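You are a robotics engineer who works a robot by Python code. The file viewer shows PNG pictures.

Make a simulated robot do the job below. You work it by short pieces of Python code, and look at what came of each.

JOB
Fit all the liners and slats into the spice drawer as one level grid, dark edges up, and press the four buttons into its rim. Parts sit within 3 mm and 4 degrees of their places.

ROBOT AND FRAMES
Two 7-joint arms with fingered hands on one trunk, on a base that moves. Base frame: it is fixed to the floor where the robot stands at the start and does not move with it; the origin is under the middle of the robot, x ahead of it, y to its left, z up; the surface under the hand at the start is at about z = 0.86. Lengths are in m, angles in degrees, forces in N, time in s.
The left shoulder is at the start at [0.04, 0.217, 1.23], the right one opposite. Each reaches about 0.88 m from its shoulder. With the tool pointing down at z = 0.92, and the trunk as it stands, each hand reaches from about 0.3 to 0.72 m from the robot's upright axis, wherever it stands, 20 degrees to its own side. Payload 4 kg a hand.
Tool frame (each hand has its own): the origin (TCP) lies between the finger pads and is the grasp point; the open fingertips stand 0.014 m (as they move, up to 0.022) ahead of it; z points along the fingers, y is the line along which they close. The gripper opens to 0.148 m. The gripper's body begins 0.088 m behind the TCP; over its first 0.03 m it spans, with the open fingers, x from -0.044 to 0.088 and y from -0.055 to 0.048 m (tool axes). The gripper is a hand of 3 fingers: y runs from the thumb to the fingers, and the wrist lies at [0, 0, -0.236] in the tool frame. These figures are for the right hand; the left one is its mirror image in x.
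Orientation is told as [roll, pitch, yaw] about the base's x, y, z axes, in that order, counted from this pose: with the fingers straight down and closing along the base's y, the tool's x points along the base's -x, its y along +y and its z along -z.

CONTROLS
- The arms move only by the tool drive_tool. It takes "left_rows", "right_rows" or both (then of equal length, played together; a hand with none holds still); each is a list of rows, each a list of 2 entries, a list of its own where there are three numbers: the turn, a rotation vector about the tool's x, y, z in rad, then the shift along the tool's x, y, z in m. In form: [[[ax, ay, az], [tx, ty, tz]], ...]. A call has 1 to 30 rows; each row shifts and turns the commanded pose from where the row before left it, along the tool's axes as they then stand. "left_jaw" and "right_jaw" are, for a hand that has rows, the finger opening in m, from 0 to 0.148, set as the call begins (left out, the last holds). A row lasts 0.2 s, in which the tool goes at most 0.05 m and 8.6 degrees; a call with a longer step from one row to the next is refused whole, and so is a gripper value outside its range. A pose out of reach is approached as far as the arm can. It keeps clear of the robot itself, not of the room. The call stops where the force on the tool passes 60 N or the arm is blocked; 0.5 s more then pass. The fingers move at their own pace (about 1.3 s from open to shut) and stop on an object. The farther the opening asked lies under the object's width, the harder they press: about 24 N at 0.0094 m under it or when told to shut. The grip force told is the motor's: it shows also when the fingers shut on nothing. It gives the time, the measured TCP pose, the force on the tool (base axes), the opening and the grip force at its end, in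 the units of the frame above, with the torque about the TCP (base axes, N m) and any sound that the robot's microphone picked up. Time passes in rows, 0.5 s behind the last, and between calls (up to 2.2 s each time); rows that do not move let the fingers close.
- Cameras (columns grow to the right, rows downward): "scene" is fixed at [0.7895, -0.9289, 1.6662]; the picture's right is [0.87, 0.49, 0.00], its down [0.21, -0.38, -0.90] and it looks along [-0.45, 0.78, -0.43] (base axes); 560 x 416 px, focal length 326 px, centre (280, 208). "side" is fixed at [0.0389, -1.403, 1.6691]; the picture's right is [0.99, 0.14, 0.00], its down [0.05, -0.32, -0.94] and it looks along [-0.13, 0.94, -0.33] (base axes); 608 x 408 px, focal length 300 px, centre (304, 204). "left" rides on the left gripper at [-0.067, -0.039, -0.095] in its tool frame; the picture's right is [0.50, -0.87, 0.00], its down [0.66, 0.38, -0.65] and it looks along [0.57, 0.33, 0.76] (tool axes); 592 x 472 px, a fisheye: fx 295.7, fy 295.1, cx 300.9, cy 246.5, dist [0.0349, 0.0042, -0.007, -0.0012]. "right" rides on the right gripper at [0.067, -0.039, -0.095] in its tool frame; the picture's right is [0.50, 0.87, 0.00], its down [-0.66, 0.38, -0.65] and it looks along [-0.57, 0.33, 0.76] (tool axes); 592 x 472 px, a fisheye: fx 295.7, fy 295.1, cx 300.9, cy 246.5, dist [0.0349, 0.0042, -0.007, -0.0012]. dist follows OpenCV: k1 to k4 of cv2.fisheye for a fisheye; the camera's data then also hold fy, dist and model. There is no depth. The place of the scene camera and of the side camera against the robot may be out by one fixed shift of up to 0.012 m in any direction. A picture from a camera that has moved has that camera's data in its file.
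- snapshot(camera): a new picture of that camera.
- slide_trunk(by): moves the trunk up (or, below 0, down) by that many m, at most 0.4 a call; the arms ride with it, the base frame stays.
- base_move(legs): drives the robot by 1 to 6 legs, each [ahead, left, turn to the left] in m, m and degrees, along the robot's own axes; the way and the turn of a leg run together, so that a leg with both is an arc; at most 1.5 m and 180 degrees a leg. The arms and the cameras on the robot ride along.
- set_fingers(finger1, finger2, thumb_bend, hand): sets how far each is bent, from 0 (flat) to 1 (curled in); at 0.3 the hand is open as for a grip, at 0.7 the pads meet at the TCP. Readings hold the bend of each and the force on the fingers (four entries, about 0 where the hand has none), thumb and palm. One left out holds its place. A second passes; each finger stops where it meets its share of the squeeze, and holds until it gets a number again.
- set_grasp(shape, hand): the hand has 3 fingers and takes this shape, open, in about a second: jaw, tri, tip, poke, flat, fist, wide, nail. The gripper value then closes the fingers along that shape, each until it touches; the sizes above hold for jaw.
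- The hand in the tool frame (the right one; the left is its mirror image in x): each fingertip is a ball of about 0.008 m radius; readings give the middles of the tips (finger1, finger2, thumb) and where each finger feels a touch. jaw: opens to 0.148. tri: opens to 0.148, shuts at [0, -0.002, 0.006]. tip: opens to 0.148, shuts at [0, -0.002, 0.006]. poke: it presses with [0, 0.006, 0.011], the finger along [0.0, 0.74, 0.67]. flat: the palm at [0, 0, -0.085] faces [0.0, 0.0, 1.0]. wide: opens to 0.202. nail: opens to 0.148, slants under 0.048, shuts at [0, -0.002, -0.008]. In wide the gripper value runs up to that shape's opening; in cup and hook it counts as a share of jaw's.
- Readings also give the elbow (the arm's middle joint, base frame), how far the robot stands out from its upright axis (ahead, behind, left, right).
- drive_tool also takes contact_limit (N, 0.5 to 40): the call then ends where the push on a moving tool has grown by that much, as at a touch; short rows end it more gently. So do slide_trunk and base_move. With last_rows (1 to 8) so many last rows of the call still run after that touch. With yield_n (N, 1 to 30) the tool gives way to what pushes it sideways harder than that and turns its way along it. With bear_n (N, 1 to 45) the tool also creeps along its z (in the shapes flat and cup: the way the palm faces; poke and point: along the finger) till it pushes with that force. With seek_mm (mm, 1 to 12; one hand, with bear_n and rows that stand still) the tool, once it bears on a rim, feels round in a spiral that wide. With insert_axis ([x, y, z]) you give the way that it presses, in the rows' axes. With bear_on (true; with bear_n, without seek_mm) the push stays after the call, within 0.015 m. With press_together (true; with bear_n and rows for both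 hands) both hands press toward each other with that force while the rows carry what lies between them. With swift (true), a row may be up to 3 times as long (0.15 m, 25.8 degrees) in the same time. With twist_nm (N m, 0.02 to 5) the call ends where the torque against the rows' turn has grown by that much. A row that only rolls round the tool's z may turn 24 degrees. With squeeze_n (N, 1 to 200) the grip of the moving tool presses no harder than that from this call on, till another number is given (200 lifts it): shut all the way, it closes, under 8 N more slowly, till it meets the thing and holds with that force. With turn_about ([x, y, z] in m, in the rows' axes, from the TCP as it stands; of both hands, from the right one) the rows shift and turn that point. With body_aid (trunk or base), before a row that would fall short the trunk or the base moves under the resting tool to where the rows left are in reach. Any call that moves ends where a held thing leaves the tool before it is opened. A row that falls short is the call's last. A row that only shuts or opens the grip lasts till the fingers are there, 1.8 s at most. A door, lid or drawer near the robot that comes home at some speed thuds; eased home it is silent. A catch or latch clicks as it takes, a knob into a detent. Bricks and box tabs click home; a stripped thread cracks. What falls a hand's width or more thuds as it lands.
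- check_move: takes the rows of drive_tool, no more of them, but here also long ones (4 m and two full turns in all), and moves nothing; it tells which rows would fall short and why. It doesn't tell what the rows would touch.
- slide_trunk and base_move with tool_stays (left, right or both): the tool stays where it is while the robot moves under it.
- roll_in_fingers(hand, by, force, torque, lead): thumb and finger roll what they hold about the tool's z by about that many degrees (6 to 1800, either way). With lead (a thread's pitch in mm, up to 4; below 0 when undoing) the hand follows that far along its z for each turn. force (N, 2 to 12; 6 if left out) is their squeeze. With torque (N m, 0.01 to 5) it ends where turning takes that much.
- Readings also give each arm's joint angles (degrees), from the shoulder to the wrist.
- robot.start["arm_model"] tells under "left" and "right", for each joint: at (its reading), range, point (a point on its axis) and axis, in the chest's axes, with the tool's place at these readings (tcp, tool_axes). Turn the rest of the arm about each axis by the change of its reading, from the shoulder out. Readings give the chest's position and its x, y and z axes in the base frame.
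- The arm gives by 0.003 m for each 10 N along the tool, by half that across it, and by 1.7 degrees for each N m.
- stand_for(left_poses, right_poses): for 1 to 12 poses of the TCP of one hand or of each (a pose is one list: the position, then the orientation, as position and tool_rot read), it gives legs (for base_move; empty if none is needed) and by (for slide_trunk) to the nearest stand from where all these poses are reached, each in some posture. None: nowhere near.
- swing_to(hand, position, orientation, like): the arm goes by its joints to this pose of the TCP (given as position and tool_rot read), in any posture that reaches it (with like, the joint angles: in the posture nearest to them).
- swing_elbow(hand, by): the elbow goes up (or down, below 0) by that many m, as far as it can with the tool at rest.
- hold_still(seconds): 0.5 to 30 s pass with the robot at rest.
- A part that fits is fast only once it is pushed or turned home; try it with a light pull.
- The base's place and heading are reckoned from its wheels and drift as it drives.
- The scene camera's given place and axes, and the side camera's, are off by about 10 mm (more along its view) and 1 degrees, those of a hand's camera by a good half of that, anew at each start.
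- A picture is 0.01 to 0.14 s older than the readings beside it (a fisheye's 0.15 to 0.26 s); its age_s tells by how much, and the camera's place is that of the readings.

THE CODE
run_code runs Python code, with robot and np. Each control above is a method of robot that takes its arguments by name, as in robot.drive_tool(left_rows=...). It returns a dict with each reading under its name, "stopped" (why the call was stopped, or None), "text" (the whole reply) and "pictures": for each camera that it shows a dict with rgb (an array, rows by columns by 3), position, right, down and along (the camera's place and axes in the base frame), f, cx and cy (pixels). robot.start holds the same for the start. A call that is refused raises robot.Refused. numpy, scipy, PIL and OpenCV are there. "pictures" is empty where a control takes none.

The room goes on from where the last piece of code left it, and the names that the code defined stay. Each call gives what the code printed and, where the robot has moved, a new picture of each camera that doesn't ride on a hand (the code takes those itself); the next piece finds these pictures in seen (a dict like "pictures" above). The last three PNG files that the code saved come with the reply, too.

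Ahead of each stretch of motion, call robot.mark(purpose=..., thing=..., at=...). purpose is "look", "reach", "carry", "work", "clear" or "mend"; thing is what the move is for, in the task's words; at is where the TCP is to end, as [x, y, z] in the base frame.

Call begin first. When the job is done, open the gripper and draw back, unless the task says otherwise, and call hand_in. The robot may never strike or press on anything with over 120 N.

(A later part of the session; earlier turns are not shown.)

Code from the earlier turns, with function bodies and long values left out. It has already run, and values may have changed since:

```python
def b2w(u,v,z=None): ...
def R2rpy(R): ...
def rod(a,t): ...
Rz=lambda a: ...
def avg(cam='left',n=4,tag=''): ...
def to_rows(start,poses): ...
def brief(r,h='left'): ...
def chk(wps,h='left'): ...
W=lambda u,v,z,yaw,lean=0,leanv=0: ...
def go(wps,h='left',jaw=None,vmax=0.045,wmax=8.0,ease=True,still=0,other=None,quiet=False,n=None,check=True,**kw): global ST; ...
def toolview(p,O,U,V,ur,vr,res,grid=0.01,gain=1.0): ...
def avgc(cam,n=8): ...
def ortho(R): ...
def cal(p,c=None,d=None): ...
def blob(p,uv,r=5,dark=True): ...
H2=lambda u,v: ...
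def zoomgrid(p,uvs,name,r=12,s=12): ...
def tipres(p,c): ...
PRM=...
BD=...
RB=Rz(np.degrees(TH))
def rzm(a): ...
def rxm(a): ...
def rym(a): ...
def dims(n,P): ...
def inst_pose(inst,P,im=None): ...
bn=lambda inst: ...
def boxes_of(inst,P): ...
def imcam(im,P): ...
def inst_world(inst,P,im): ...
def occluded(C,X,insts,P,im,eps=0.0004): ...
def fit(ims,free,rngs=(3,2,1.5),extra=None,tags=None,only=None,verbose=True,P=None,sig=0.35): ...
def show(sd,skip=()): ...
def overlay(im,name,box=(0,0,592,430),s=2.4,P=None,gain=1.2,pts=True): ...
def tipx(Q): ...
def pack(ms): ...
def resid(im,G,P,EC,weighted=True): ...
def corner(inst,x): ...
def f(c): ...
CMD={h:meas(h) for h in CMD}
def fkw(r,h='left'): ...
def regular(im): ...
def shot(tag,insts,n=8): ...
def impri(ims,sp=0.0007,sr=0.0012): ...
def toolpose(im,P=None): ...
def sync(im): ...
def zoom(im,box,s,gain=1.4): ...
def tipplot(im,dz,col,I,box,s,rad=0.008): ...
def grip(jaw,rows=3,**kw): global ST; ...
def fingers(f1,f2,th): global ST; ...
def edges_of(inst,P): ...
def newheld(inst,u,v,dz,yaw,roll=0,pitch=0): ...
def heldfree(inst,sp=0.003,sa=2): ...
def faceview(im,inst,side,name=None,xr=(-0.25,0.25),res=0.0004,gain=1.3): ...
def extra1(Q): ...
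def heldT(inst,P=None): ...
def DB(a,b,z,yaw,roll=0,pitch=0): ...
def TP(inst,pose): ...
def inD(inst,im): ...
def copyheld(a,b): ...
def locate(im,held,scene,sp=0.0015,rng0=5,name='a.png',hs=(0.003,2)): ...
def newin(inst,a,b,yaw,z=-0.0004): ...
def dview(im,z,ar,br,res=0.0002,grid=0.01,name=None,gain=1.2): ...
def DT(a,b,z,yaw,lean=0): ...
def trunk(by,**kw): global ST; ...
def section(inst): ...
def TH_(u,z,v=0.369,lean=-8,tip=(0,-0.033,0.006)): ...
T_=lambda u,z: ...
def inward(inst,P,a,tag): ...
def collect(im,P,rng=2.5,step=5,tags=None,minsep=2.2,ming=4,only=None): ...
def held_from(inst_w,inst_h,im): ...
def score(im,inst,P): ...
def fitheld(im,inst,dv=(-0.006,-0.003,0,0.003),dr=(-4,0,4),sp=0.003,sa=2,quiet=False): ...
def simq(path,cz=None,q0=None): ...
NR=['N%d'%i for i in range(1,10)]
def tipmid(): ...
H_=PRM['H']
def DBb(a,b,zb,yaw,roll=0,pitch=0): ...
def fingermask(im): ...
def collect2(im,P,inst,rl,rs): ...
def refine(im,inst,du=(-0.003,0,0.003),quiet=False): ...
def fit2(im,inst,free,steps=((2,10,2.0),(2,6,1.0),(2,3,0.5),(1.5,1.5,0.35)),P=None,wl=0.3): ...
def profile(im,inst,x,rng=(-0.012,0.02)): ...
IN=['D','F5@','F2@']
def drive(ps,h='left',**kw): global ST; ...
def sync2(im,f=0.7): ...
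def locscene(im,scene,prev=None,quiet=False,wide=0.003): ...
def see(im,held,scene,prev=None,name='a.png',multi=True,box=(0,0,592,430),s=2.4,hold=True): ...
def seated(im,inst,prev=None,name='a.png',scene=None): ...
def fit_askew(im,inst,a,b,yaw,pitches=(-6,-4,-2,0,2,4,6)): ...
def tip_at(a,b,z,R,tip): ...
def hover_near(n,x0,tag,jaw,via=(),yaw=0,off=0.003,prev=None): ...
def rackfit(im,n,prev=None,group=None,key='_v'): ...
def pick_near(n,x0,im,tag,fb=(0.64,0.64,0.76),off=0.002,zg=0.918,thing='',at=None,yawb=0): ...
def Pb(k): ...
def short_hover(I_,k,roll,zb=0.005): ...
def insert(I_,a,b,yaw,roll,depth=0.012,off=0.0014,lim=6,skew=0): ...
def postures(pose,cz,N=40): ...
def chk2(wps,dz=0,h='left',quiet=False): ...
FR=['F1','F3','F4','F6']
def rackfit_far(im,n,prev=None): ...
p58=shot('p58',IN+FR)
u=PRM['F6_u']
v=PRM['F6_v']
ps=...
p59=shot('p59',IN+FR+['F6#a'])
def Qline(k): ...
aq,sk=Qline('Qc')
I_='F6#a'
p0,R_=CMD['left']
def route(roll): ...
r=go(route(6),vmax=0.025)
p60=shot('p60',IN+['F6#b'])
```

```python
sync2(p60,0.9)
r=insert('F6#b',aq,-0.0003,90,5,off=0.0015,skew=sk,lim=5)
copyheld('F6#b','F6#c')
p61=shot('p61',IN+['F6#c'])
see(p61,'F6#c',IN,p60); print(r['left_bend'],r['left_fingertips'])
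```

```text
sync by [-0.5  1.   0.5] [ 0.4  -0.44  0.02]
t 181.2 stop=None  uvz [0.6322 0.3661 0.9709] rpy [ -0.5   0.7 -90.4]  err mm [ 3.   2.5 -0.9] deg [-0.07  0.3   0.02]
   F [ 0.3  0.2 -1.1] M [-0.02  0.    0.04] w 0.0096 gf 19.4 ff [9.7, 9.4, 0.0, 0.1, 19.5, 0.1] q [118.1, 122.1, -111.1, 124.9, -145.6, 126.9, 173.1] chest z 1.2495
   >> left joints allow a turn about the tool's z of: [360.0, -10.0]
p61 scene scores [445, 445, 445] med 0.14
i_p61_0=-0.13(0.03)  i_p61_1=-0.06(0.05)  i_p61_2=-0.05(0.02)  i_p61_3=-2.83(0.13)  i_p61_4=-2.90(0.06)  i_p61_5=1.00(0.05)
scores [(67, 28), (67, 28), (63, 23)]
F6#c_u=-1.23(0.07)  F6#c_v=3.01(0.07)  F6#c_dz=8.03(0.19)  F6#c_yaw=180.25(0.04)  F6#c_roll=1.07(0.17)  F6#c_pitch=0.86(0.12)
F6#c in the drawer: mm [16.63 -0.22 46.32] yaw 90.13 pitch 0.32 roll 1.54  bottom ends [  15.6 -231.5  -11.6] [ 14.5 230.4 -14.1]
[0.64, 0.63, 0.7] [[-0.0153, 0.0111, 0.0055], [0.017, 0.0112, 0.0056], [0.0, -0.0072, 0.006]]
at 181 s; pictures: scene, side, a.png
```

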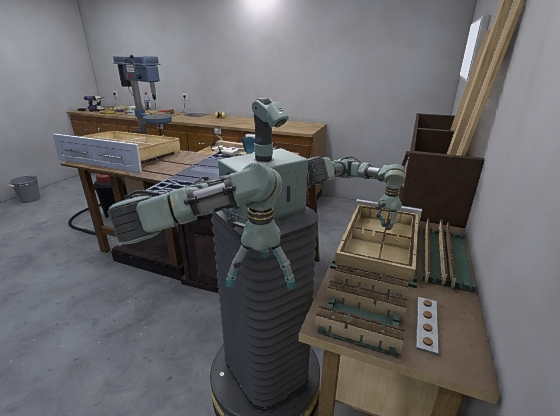

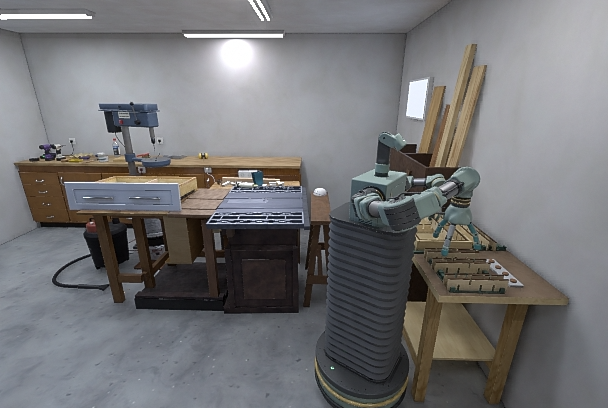

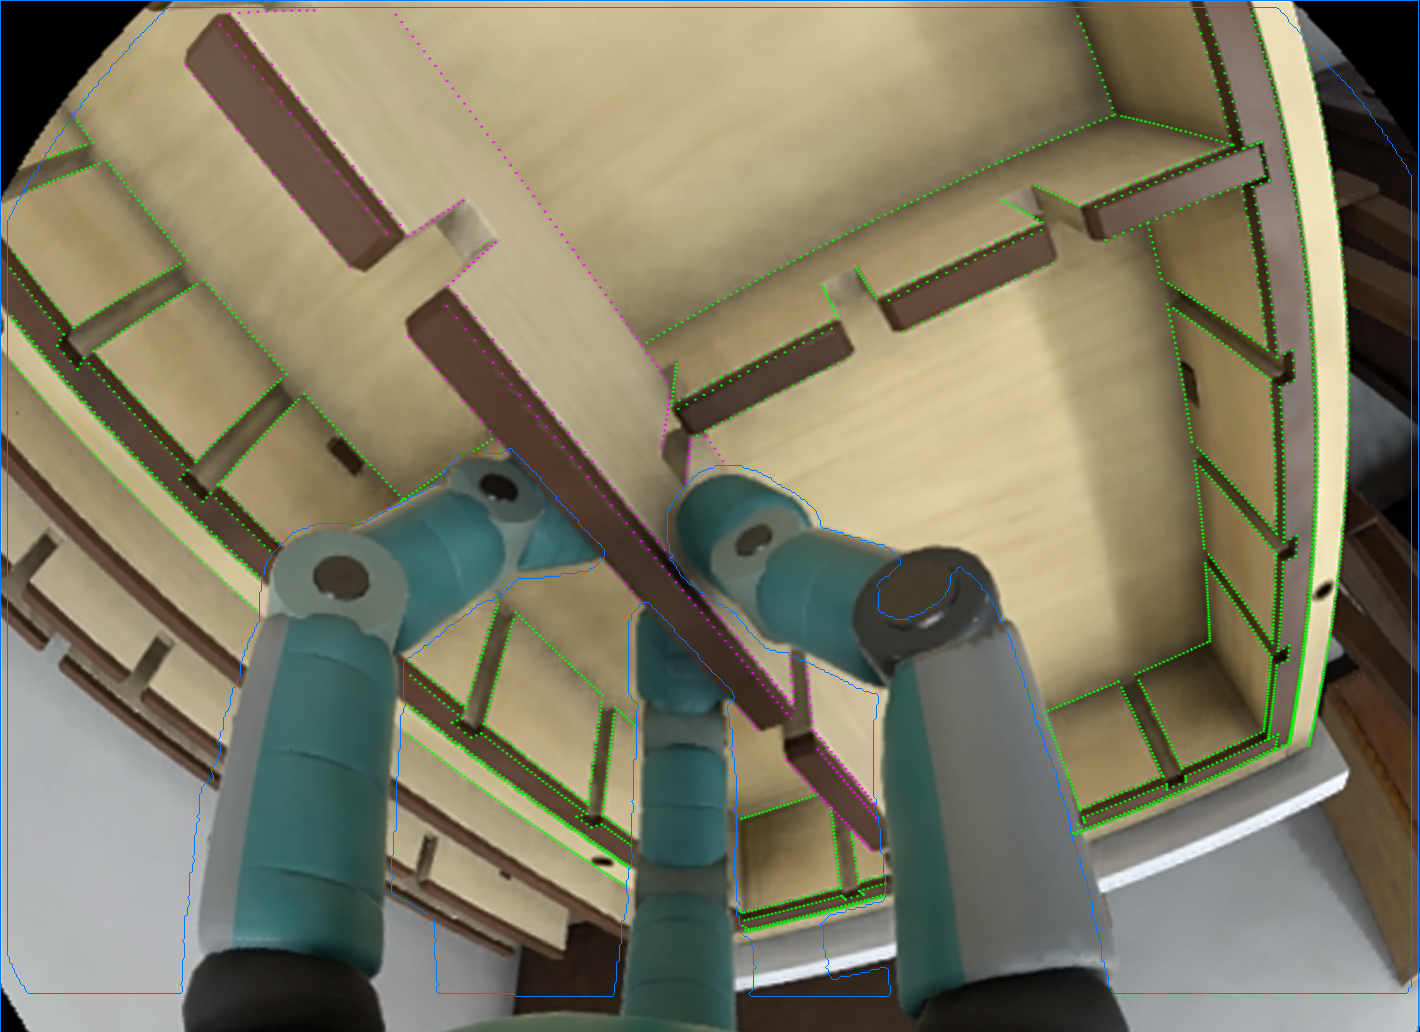

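```python
sync2(p61,0.7)
I_='F6#c'
r=go([TP(I_,DBb(aq,-0.0003,-0.036,90+sk))],vmax=0.005,wmax=1,contact_limit=4,ease=False)
robot.mark(purpose='clear',thing='long slat with six upper slots',at=[float(x) for x in CMD['left'][0]])
r=grip(0.022,2)
newin('F6@',aq,-0.0003,90+sk)
p62=shot('p62',IN+['F6@']); locscene(p62,IN,p61); fit_askew(p62,'F6@',aq,-0.0003,90,(-3,-1.5,0,1.5,3)); overlay(p62,'a.png',gain=1.3)
```

```text
sync by [-0.4 -0.  -0.5] [-0.16  0.19 -0.01]
t 182.7 stop=None  uvz [0.6307 0.3662 0.9475] rpy [  0.9   0.9 -90.3]  err mm [ 2.6  2.7 -0.4] deg [0.04 0.17 0.04]
   F [-1.3 -0.1 -0.6] M [-0.01  0.01  0.  ] w 0.0095 gf 19.1 ff [9.7, 9.3, 0.0, 0.1, 19.6, 0.1] q [121.4, 124.5, -116.0, 125.4, -148.7, 124.6, 173.5] chest z 1.2479
   >> left joints allow a turn about the tool's z of: [360.0, -10.0]
t 183.6 stop=None  uvz [0.6302 0.3665 0.9471] rpy [  0.9   1.  -90.3]  err mm [ 2.1  3.  -0.8] deg [0.14 0.17 0.04]
   F [0.  0.2 0. ] M [ 0.03 -0.03  0.03] w 0.0222 gf 0.0 ff [0.0, 0.1, 0.0, 0.0, 0.1, 0.0] q [121.5, 124.5, -116.1, 125.5, -148.9, 124.7, 173.5] chest z 1.2479
   >> left joints allow a turn about the tool's z of: [360.0, -10.0]
   tips [[-0.0198, 0.0124, 0.0055], [0.0199, 0.0124, 0.0056], [0.0001, -0.0149, 0.0059]] touch None mean F [-0.68  0.07 -0.75]
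p62 scene scores [402, 401, 400] med 0.19
i_p62_0=-0.14(0.03)  i_p62_1=-0.10(0.05)  i_p62_2=-0.12(0.02)  i_p62_3=-1.06(0.13)  i_p62_4=-2.82(0.05)  i_p62_5=0.40(0.05)
[87, 86, 86, 82, 27]
F6@ in the drawer: mm [16.47  0.14 -0.19] yaw 89.89 pitch 0.17 roll -0.38  bottom ends [  16.4 -230.9  -58.7] [ 17.3 230.9 -60.1]
at 184 s; pictures: scene, side, a.png
```

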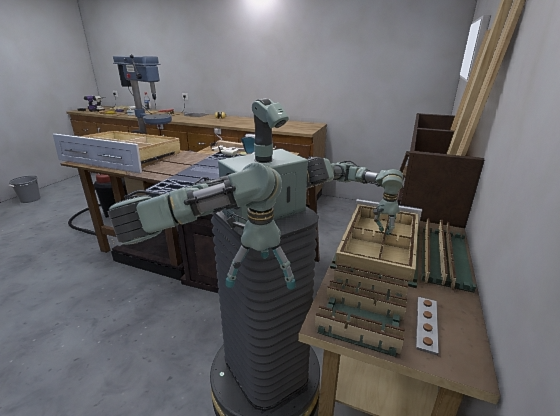

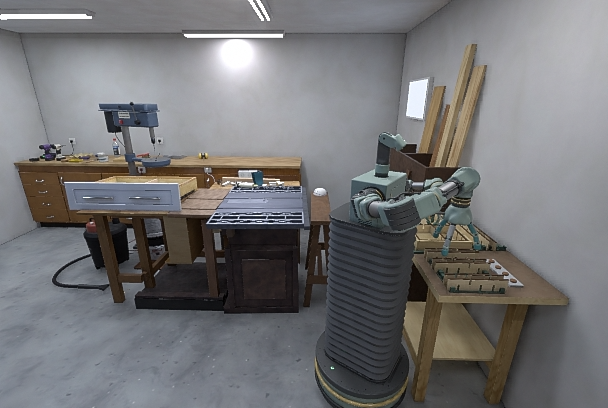

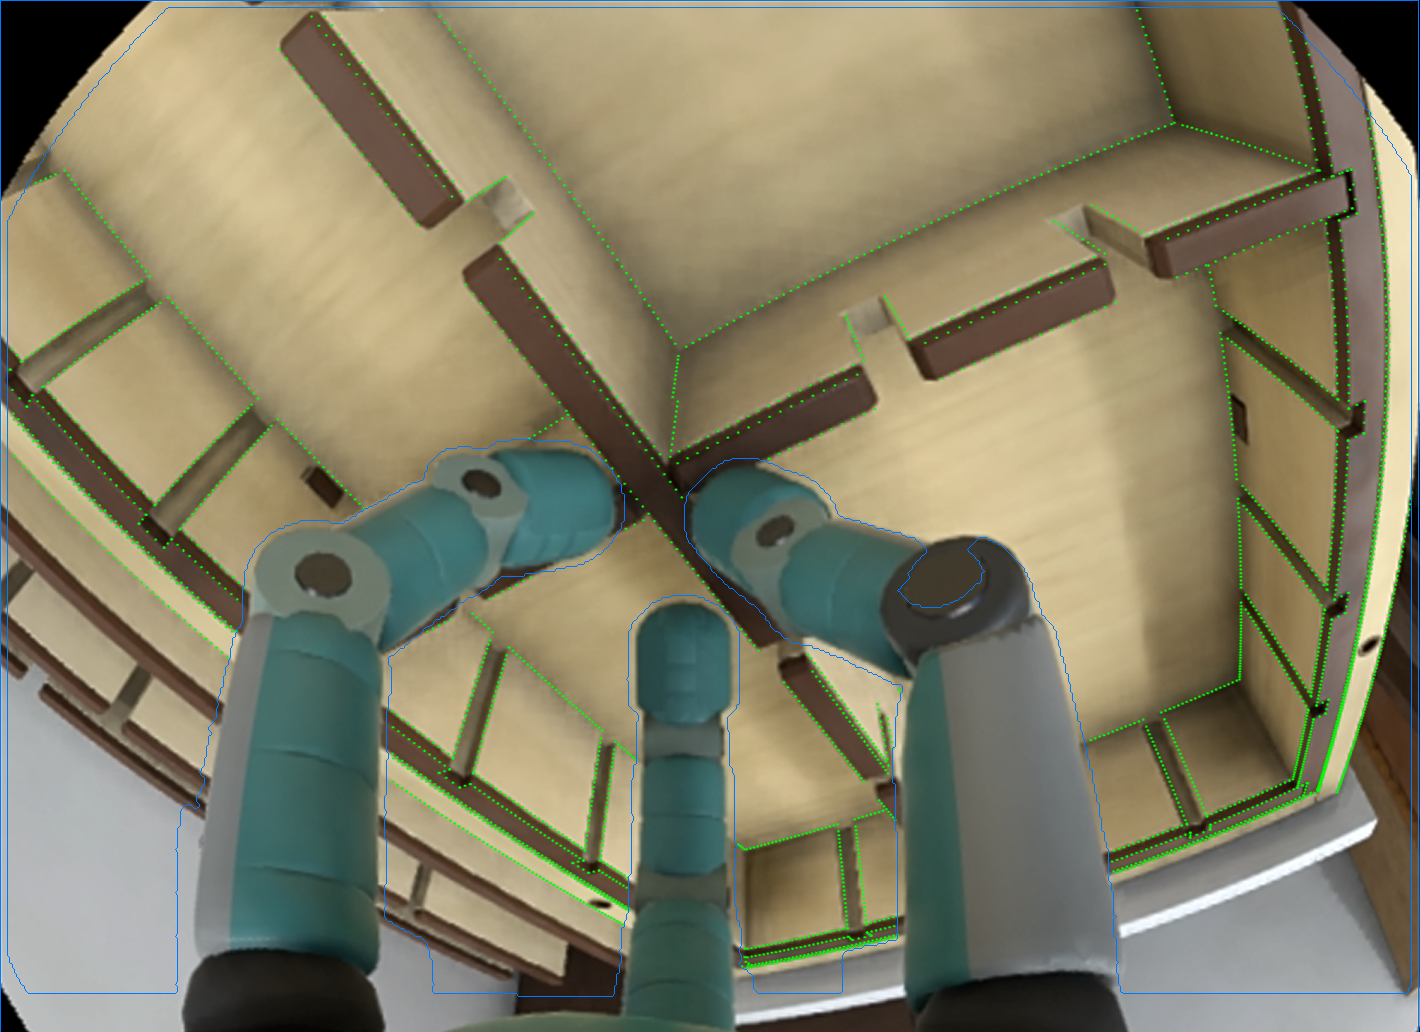

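```python
PRM['F6@_pitch']=0; PRM['F6@_dz']=0.9322; PRM['F6@_roll']=0; IN.append('F6@')
sync2(p62,0.5)
robot.mark(purpose='reach',thing='short slat with three upper slots',at=[float(x) for x in b2w(0.604,-0.062,0.918)])
r=trunk(0.07)
p63=hover_near('N6',-0.009,'p63',0.022,via=[W(0.645,0.31,1.01,200),W(0.655,0.23,1.0,135),W(0.65,0.13,0.99,70),W(0.625,0.02,0.98,12)],off=0.0035)
```

```text
sync by [ 0.6 -0.  -0.3] [-0.01  0.04 -0.04]
t 185.1 stop=None  uvz [0.6313 0.3666 1.0157] rpy [  0.9   1.  -90.2]  err mm [ 2.6  3.1 -1.9] deg [0.15 0.12 0.18]
   F [ 0.1 -0.8 -0.9] M [ 0.02 -0.    0.01] w 0.0217 gf 0.1 ff [0.1, 0.1, 0.1, 0.0, 0.0, 0.0] q [123.1, 125.1, -117.0, 125.4, -150.4, 126.0, 172.2] chest z 1.3189
   tips [[-0.0169, 0.0089, 0.0059], [0.0155, 0.0099, 0.0057], [-0.0006, -0.0192, 0.0062]] touch None
t 191.7 stop=None  uvz [0.6393 0.0743 0.9829] rpy [ 0.3 -0.3 39.3]  err mm [ 2.6  2.9 -1.8] deg [ 0.42 -0.04  0.18]
   F [0.4 0.8 0.1] M [-0.02 -0.02 -0.02] w 0.0217 gf 0.1 ff [0.1, 0.0, 0.0, 0.0, 0.0, 0.1] q [96.9, 65.4, -123.1, 131.9, -129.9, 81.3, 28.8] chest z 1.3266
   >> left joints allow a turn about the tool's z of: [210.0, -150.0]
t 193.4 stop=None  uvz [ 0.6075 -0.0554  0.9434] rpy [ 0.   0.2 -0.2]  err mm [ 3.3  1.8 -3.6] deg [ 0.    0.2  -0.05]
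   F [-0.2  0.4  0.1] M [-0.01  0.02  0.  ] w 0.0217 gf 0.0 ff [0.1, 0.1, 0.1, 0.1, 0.0, 0.1] q [90.0, 40.1, -120.9, 122.5, -129.3, 75.9, 9.1] chest z 1.3261
   >> left joints allow a turn about the tool's z of: [190.0, -200.0]
p63 scene scores [635, 635, 635] med 0.16
i_p63_0=0.53(0.02)  i_p63_1=-0.37(0.03)  i_p63_2=0.68(0.02)  i_p63_3=0.32(0.08)  i_p63_4=-1.09(0.04)  i_p63_5=3.19(0.04)
N1 -240.7 roll 0.1; N2 -204.6 roll 0.0; N5 -96.7 roll -2.0; N6 -60.8 roll 0.1; N8 11.1 roll -0.0; N9 46.8 roll -0.7;
[[-0.0169, 0.0089, 0.0059], [0.0155, 0.0099, 0.0057], [-0.0006, -0.0192, 0.0062]]
at 193 s; pictures: scene, side, a.png
```

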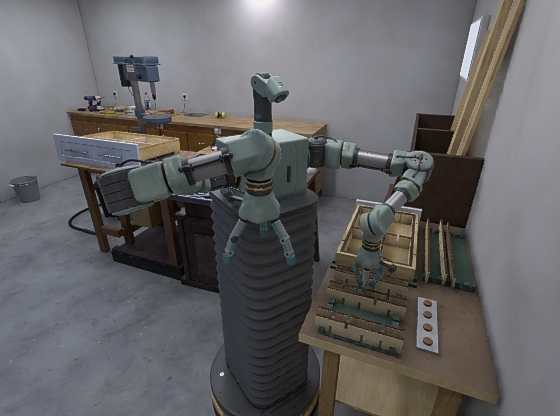

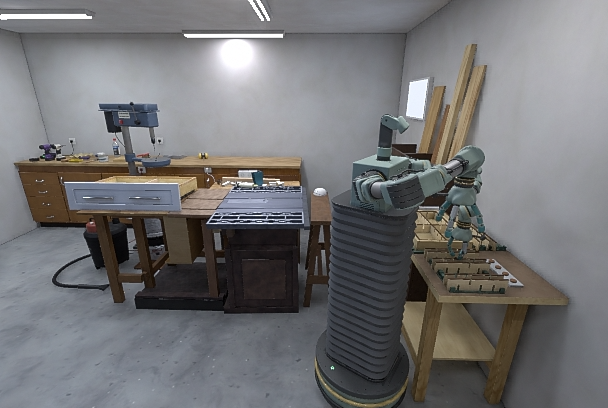

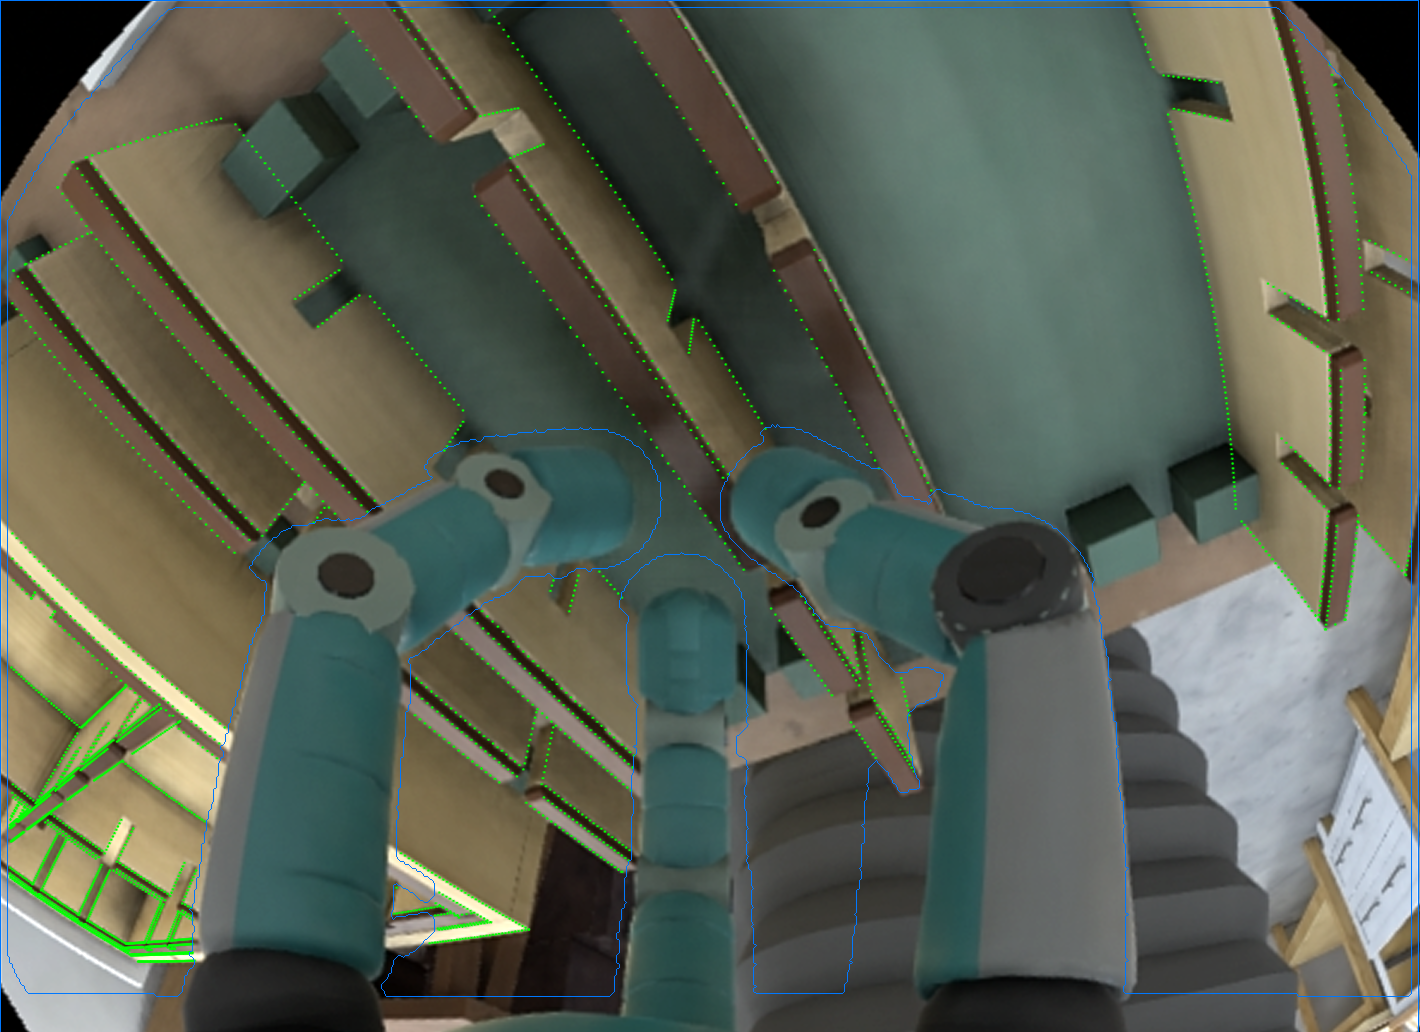

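```python
def pick_near(n,x0,im,tag,fb=(0.64,0.64,0.755),off=-0.001,zg=0.918,thing='',at=None,yawb=0):
    sync2(im,0.7); u=PRM[n+'_u']+x0; v=PRM[n+'_v']
    r=go([W(u,v+0.0035,0.938,-0.15),W(u,v+0.0035,0.928,-0.15),W(u,v+off,zg,-0.15)],vmax=0.005,contact_limit=3,ease=False)
    r=fingers(*fb)
    p0,R_=CMD['left']; Fv=(RB.T@np.array(r['left_force']))[1]; sh=b2w(0,np.clip(Fv*0.0008,-0.003,0.003),0); print('relief',Fv)
    robot.mark(purpose='carry',thing=thing,at=[float(x) for x in at])
    rows=[0.002,0.006,0.011,0.016,0.022,0.030,0.042,0.056,0.069,0.078]
    ps=[(p0+sh+[0,0,z],R_) for z in rows]
    r=drive(ps); print(r['left_bend'],r['left_fingertips'],r.get('left_touch'))
    NR.remove(n); inst=n+'#a'
    newheld(inst,-x0,tipmid()+0.001,0.007,yawb,0,0)
    im2=shot(tag,IN+NR+[inst])
    fitheld(im2,inst,dv=(-0.002,0,0.002,0.004),dr=(-8,-4,0,4,8),quiet=True)
    see(im2,inst,IN+NR,multi=False); return im2
p64=pick_near('N6',0.0,p63,'p64',thing='short slat with three upper slots',at=DT(0,PRM['P1'],0.015,0)[0])
```

```text
sync by [ 2.1  1.  -0.2] [ 0.3  -0.21  0.43]
t 195.8 stop=None  uvz [ 0.6137 -0.0613  0.9167] rpy [-0.1 -0.1 -0.5]  err mm [ 0.4  0.6 -1.3] deg [-0.1  -0.1  -0.35]
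   F [0.2 0.4 0.9] M [-0.04 -0.02  0.01] w 0.0217 gf 0.1 ff [0.0, 0.0, 0.0, 0.0, 1.0, 0.0] q [86.3, 39.0, -121.2, 118.0, -130.7, 73.3, 8.0] chest z 1.3261
   >> left joints allow a turn about the tool's z of: [190.0, -200.0]
t 196.9 stop=None  uvz [ 0.6149 -0.0602  0.9152] rpy [-0.1 -0.1 -0.5]  err mm [ 1.6  1.6 -2.8] deg [-0.1  -0.1  -0.35]
   F [ 0.2 -0.4  0.1] M [-0.01 -0.04  0.  ] w 0.0108 gf 8.3 ff [4.4, 3.8, 0.0, 0.1, 8.5, 0.1] q [86.3, 39.0, -121.2, 117.9, -130.7, 73.3, 8.0] chest z 1.3261
   bend [0.64, 0.64, 0.68] tips [[-0.0169, 0.0089, 0.0059], [0.0167, 0.0081, 0.0067], [-0.0002, -0.011, 0.0065]] touch [[-0.0165, 0.0038, 0.0056], [0.0168, 0.0025, 0.005], [0.0001, -0.006, 0.0058]]
relief -0.4331439884221724
t 199.5 stop=None  uvz [ 0.6161 -0.0607  0.994 ] rpy [-0.1  0.  -0.5]  err mm [ 2.8  1.5 -2. ] deg [-0.1   0.   -0.35]
   F [-0.5 -0.2 -1.2] M [0.01 0.02 0.01] w 0.0108 gf 8.1 ff [4.2, 3.9, 0.1, 0.1, 8.4, 0.0] q [95.9, 41.4, -118.0, 124.1, -123.2, 79.8, 4.6] chest z 1.3261
   >> left joints allow a turn about the tool's z of: [190.0, -210.0]
[0.64, 0.64, 0.68] [[-0.0174, 0.0071, 0.0064], [0.0169, 0.0067, 0.005], [-0.0007, -0.0125, 0.0073]] [[-0.017, 0.0008, 0.0073], [0.0164, 0.002, 0.0062], [-0.0001, -0.0076, 0.0059]]
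p64 scene scores [586, 586] med 0.19
i_p64_0=-0.11(0.02)  i_p64_1=-0.04(0.04)  i_p64_2=0.20(0.02)  i_p64_3=0.04(0.13)  i_p64_4=-0.10(0.08)  i_p64_5=0.79(0.05)
scores [(91, 35), (91, 35), (90, 35)]
N6#a_u=-1.13(0.07)  N6#a_v=-1.78(0.08)  N6#a_dz=8.64(0.24)  N6#a_yaw=-0.62(0.06)  N6#a_roll=1.34(0.10)  N6#a_pitch=1.22(0.18)
N6#a in the drawer: mm [   1.41 -426.99   70.23] yaw -0.61 pitch 1.19 roll 1.17  bottom ends [-131.3 -424.4   13.8] [ 131.7 -427.2    8.3]
at 199 s; pictures: scene, side, a.png
```

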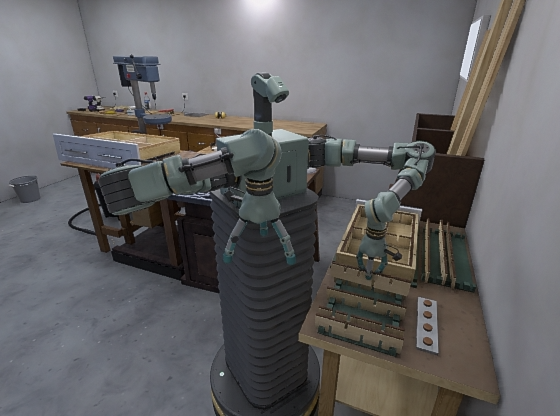

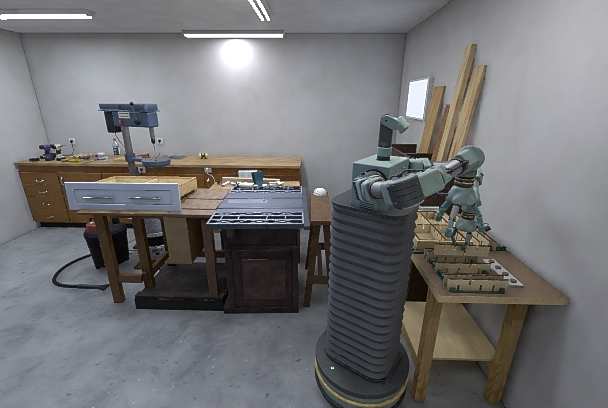

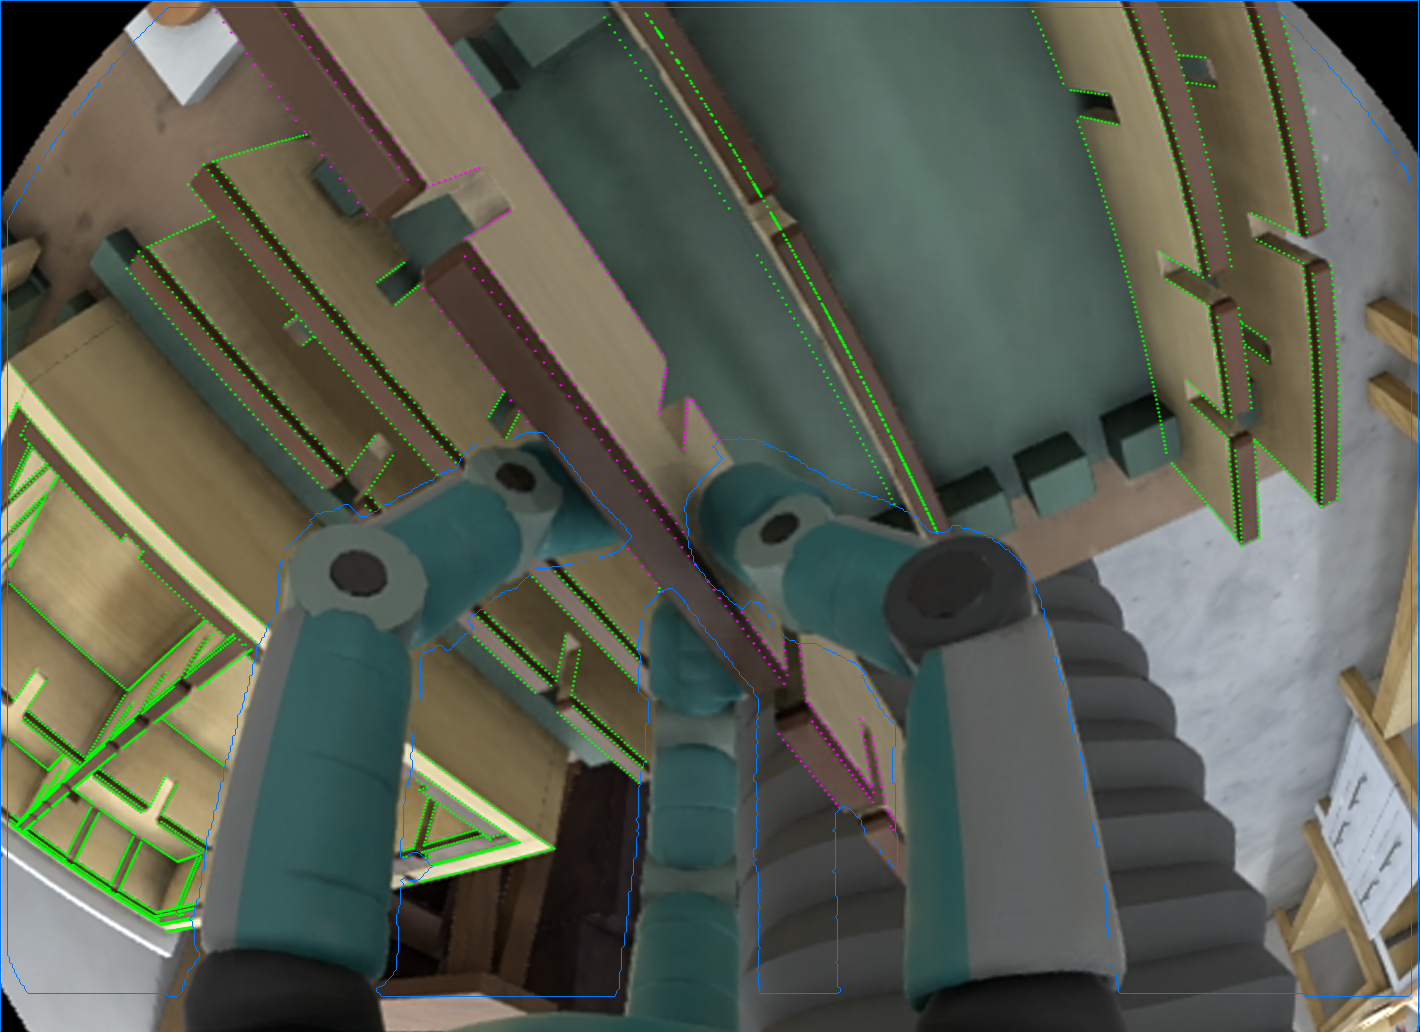

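```python
def carry_short(I_,k,roll,im,tag,vias=None,zb=0.005):
    sync2(im,0.6)
    b=PRM[k]; hov=TP(I_,DBb(0.0003,b+0.0014*np.sign(roll),zb,0,roll=roll))
    if vias is None:
        oD,RD=inst_pose('D',PRM); b0=(RD.T@(CMD['left'][0]-oD))[1]
        vias=[TP(I_,DBb(0.004,b0+0.04,0.02,0,roll=0))]
        if b>-0.1: vias.append(TP(I_,DBb(0.028,-0.20,0.022,0,roll=roll/2)))
        vias.append(TP(I_,DBb(0.006 if b>-0.1 else 0.012,b-0.035,0.018,0,roll=roll)))
    r=go(vias+[hov],vmax=0.04)
    J_=I_[:3]+'b'; copyheld(I_,J_); im2=shot(tag,IN+[J_]); see(im2,J_,IN); print(r['left_bend'],r['left_fingertips']); return im2
def refit_in(im,names):
    fr=impri([im],0.003,0.004)
    for n in names:
        if BD[bn(n)]['kind']=='LS': fr.update({n+'_u':0.0007,n+'_v':0.0005,n+'_yaw':0.12})
        elif BD[bn(n)]['kind']=='NS': fr.update({n+'_u':0.0007,n+'_v':0.0005,n+'_yaw':0.12})
        elif BD[bn(n)]['kind']=='NL': fr.update({n+'_u':0.0007})
    sd=fit([im],fr,rngs=(2.5,1.5),only=IN)
    oD,RD=inst_pose('D',PRM)
    print('  '.join('%s a%.1f b%.1f y%.2f'%(n,*(RD.T@(inst_pose(n,PRM)[0]-oD))[:2]*1e3,(PRM[n+'_yaw']-PRM['D_yaw']+45)%90-45) for n in names))
p65=carry_short('N6#a','P1',5,p64,'p65')
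refit_in(p65,['N3@','N7@','N4@','F6@']); inD('N6#b',p65)
```

```text
sync by [ 1.2  1.2 -1. ] [-0.1  -0.02 -0.09]
t 204.0 stop=None  uvz [0.6195 0.5334 0.9867] rpy [ 3.5 -1.3 -0.2]  err mm [ 1.9  2.5 -1.6] deg [-0.15 -0.05 -0.44]
   F [-0.4 -0.2 -1.7] M [ 0.01 -0.02 -0.01] w 0.0107 gf 8.4 ff [4.1, 4.1, 0.0, 0.1, 8.2, 0.0] q [93.6, 128.0, -107.8, 101.2, -125.4, 89.3, -107.1] chest z 1.3141
   >> left joints allow a turn about the tool's z of: [70.0, -300.0]
p65 scene scores [244, 243] med 0.20
i_p65_0=0.10(0.07)  i_p65_1=-0.05(0.05)  i_p65_2=-0.07(0.04)  i_p65_3=1.73(0.11)  i_p65_4=-2.96(0.19)  i_p65_5=-0.20(0.14)
scores [(84, 36), (84, 36), (84, 36)]
N6#b_u=-0.63(0.07)  N6#b_v=-2.16(0.08)  N6#b_dz=8.24(0.22)  N6#b_yaw=-0.97(0.06)  N6#b_roll=1.83(0.10)  N6#b_pitch=1.25(0.18)
N6#b in the drawer: mm [  4.5  162.82  60.98] yaw -0.80 pitch -0.05 roll 5.51  bottom ends [-126.9  170.3    1.9] [136.1 166.7   2.2]
[0.64, 0.65, 0.68] [[-0.0174, 0.0071, 0.0064], [0.0169, 0.0067, 0.005], [-0.0007, -0.0125, 0.0073]]
p65 379 median |r| 0.15 px
N3@ a0.8 b-232.7 y0.02  N7@ a0.7 b232.6 y0.00  N4@ a0.4 b-8.7 y-0.01  F6@ a16.4 b-0.2 y-0.17
N6#b in the drawer: mm [  4.49 162.66  61.07] yaw -0.79 pitch -0.08 roll 5.50  bottom ends [-126.9  170.1    1.9] [136.2 166.5   2.3]
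at 204 s; pictures: scene, side, a.png
```

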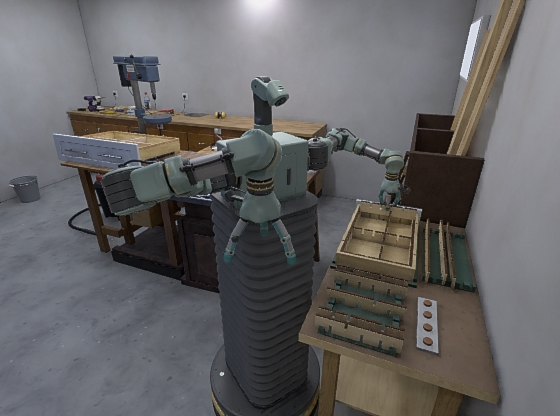

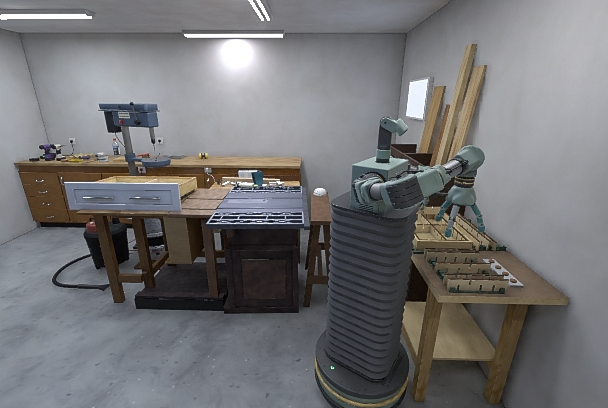

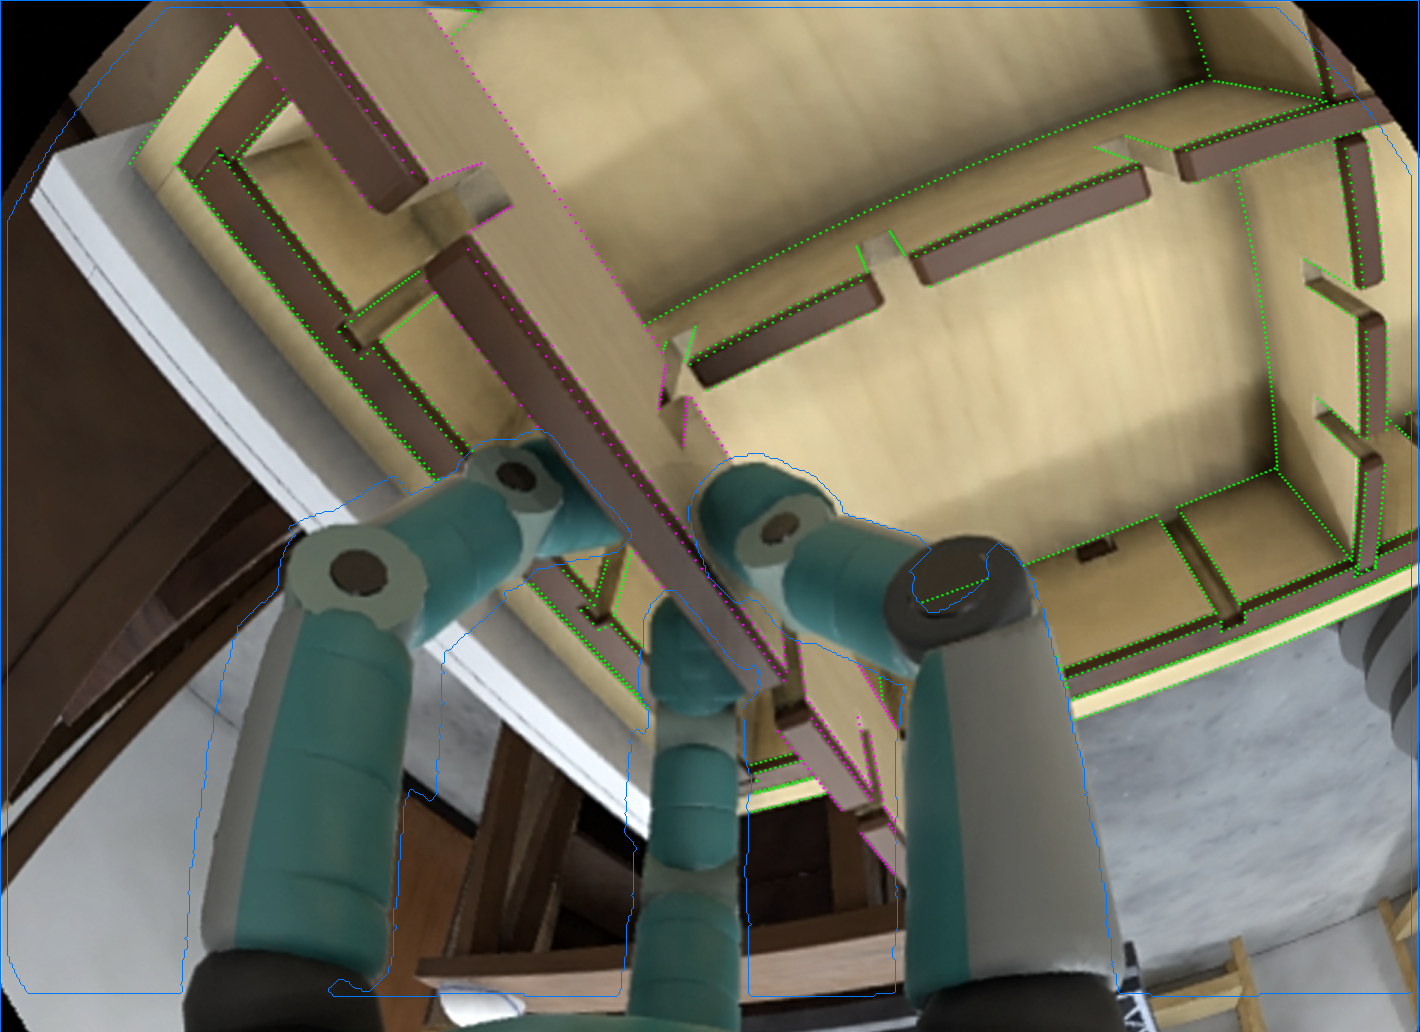

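```python
sync2(p65,0.9)
r=insert('N6#b',0.0007,PRM['P1']-0.0002,0,5.5)
copyheld('N6#b','N6#c')
p66=shot('p66',IN+['N6#c'])
see(p66,'N6#c',IN,p65); print(r['left_bend'],r['left_fingertips'])
```

```text
sync by [ 3.3 -0.6 -2.2] [-0.   -0.13 -0.4 ]
t 206.8 stop=None  uvz [0.617  0.5346 0.9724] rpy [-0.5 -1.1  1. ]  err mm [-0.5  1.8  0.7] deg [-0.03  0.14  0.33]
   F [-0.1  0.1 -0.7] M [ 0.03 -0.03 -0.01] w 0.0108 gf 8.0 ff [4.1, 4.0, 0.0, 0.1, 8.2, 0.1] q [95.6, 128.3, -110.2, 97.2, -120.8, 87.5, -110.7] chest z 1.3144
   >> left joints allow a turn about the tool's z of: [70.0, -310.0]
p66 scene scores [314, 314, 314] med 0.16
i_p66_0=0.11(0.06)  i_p66_1=-0.06(0.04)  i_p66_2=-0.23(0.03)  i_p66_3=0.92(0.07)  i_p66_4=-2.45(0.14)  i_p66_5=1.08(0.10)
scores [(77, 35), (77, 35), (76, 35)]
N6#c_u=-0.65(0.07)  N6#c_v=-2.34(0.08)  N6#c_dz=8.48(0.27)  N6#c_yaw=-1.15(0.06)  N6#c_roll=2.25(0.11)  N6#c_pitch=1.14(0.19)
N6#c in the drawer: mm [  0.56 164.54  49.46] yaw -0.14 pitch -0.08 roll 1.87  bottom ends [-130.9  166.8   -9.9] [132.2 166.1  -9.5]
[0.64, 0.65, 0.68] [[-0.0174, 0.0071, 0.0064], [0.0169, 0.0067, 0.005], [-0.0007, -0.0125, 0.0073]]
at 207 s; pictures: scene, side, a.png
```

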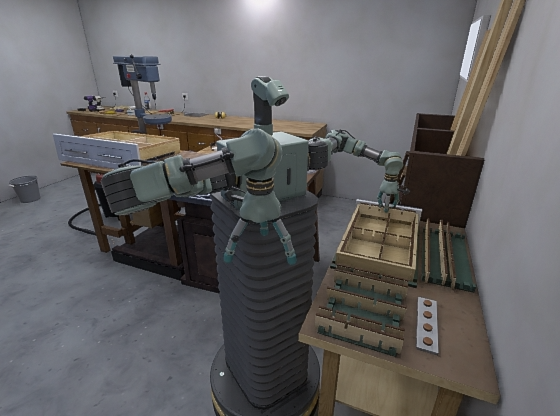

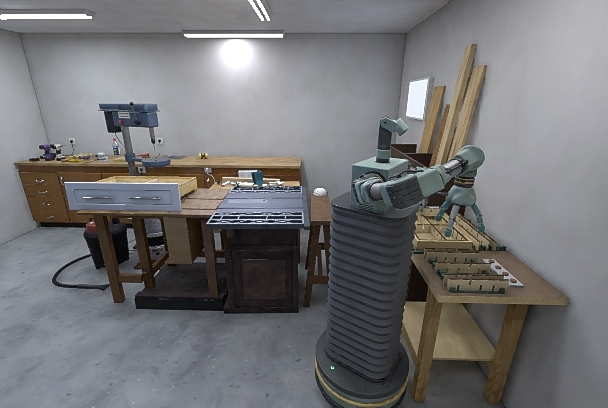

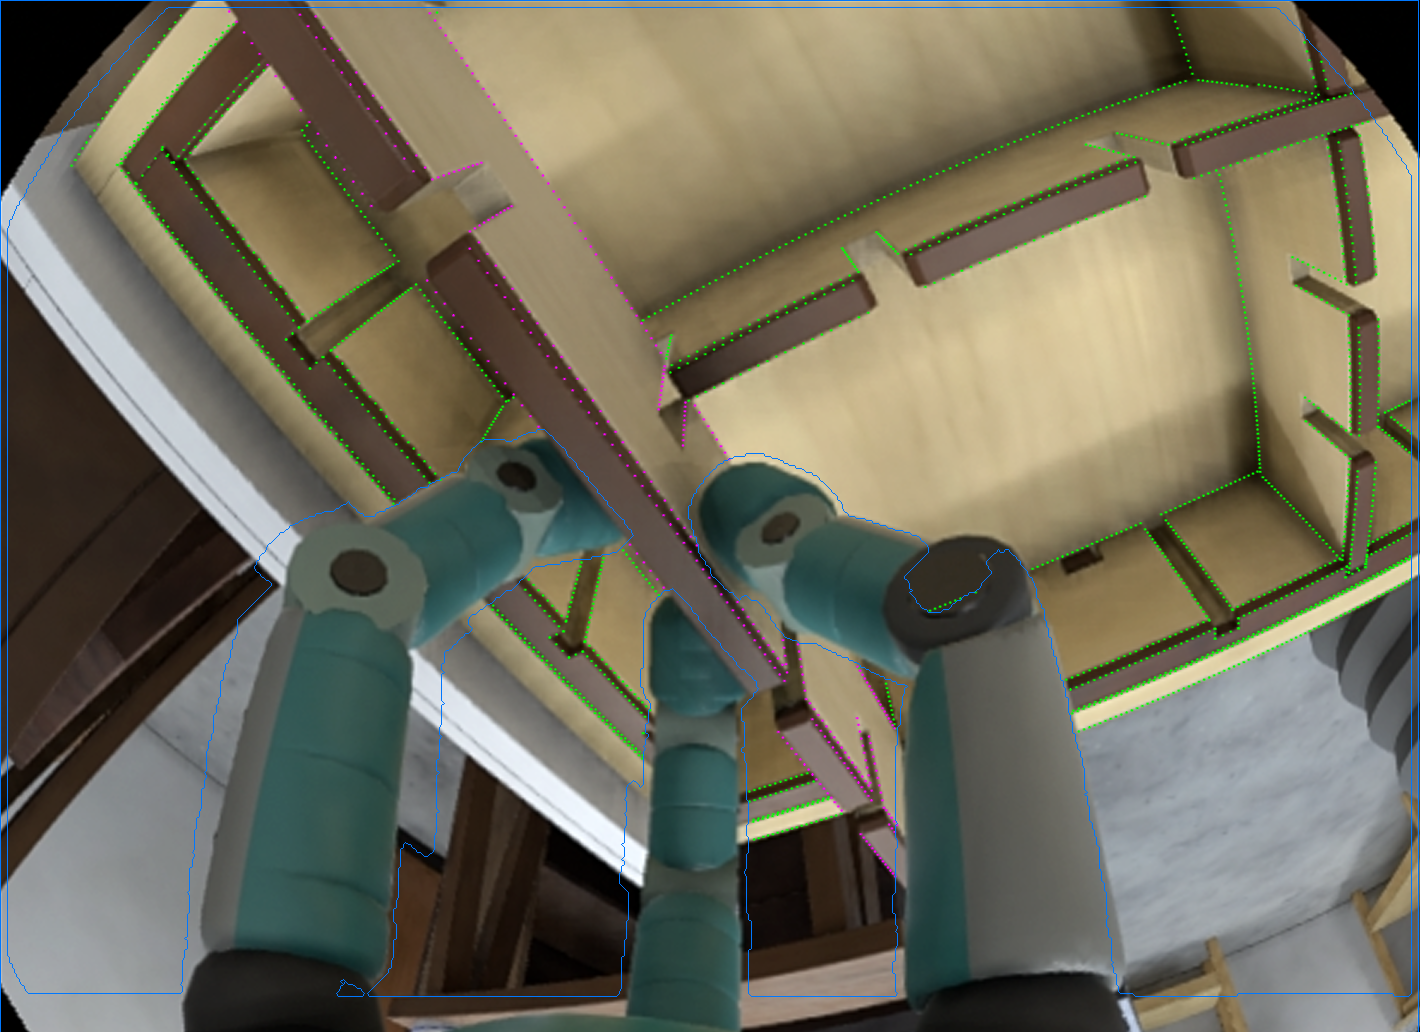

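```python
def finish(I_,a,b,yaw,im,tag,thing,jaw=0.022,lim=4,extra=0.0):
    sync2(im,0.7)
    top=PRM[I_+'_dz']+0.0150+extra
    r=go([TP(I_,DBb(a,b,top-H_,yaw))],vmax=0.005,wmax=1,contact_limit=lim,ease=False)
    if r['stopped']:
        J_=I_[:3]+'e'; copyheld(I_,J_); im2=shot(tag,IN+[J_]); see(im2,J_,IN,im); return im2
    robot.mark(purpose='clear',thing=thing,at=[float(x) for x in CMD['left'][0]])
    r=grip(jaw,2); n=I_[:2]+'@'; newin(n,a,b,yaw)
    im2=shot(tag,IN+[n]); locscene(im2,IN,im)
    fit_askew(im2,n,a,b,round(yaw/90)*90,(-4,-2,0,2,4) if abs(yaw)<45 else (-3,-1.5,0,1.5,3)); overlay(im2,'a.png',gain=1.3); return im2
def accept(n):
    PRM[n+'_pitch']=0; PRM[n+'_dz']=0.9321; PRM[n+'_roll']=0; IN.append(n)
p67=finish('N6#c',0.0006,PRM['P1']-0.0005,0,p66,'p67','short slat with three upper slots')
```

```text
sync by [-0.1 -0.7  1.4] [0.05 0.02 0.02]
t 208.4 stop=None  uvz [0.616  0.5365 0.9473] rpy [-2.3 -1.   0.9]  err mm [-1.4  2.6 -0.4] deg [-0.03  0.1   0.02]
   F [-0.3 -0.3 -0.3] M [ 0.02 -0.01  0.02] w 0.0104 gf 8.6 ff [5.2, 4.0, 0.1, 0.0, 8.3, 0.1] q [99.8, 127.9, -115.2, 93.3, -119.5, 85.3, -112.8] chest z 1.3161
   >> left joints allow a turn about the tool's z of: [60.0, -310.0]
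t 209.4 stop=None  uvz [0.6165 0.5351 0.9476] rpy [-2.3 -1.   0.9]  err mm [-0.9  1.2 -0.1] deg [-0.03  0.1   0.02]
   F [-0.5  0.5  0.2] M [ 0.01 -0.02  0.04] w 0.0208 gf 0.1 ff [0.5, 0.0, 0.0, 0.0, 0.0, 0.0] q [99.8, 128.0, -115.3, 93.4, -119.5, 85.2, -112.7] chest z 1.316
   >> left joints allow a turn about the tool's z of: [60.0, -310.0]
   tips [[-0.0194, 0.0093, 0.0059], [0.0207, 0.0095, 0.0056], [-0.0001, -0.0167, 0.0072]] touch [[-0.0173, 0.0122, 0.0152], None, None] mean F [-0.51  0.1   0.14]
p67 scene scores [330, 330, 329] med 0.21
i_p67_0=-0.02(0.05)  i_p67_1=-0.16(0.03)  i_p67_2=-0.16(0.02)  i_p67_3=0.58(0.05)  i_p67_4=-2.50(0.10)  i_p67_5=1.33(0.08)
[76, 75, 74, 74, 50]
N6@ in the drawer: mm [  0.52 167.21  -2.35] yaw -0.02 pitch 0.37 roll -0.18  bottom ends [-131.4  167.1  -60.7] [131.7 167.  -62.4]
at 209 s; pictures: scene, side, a.png
```

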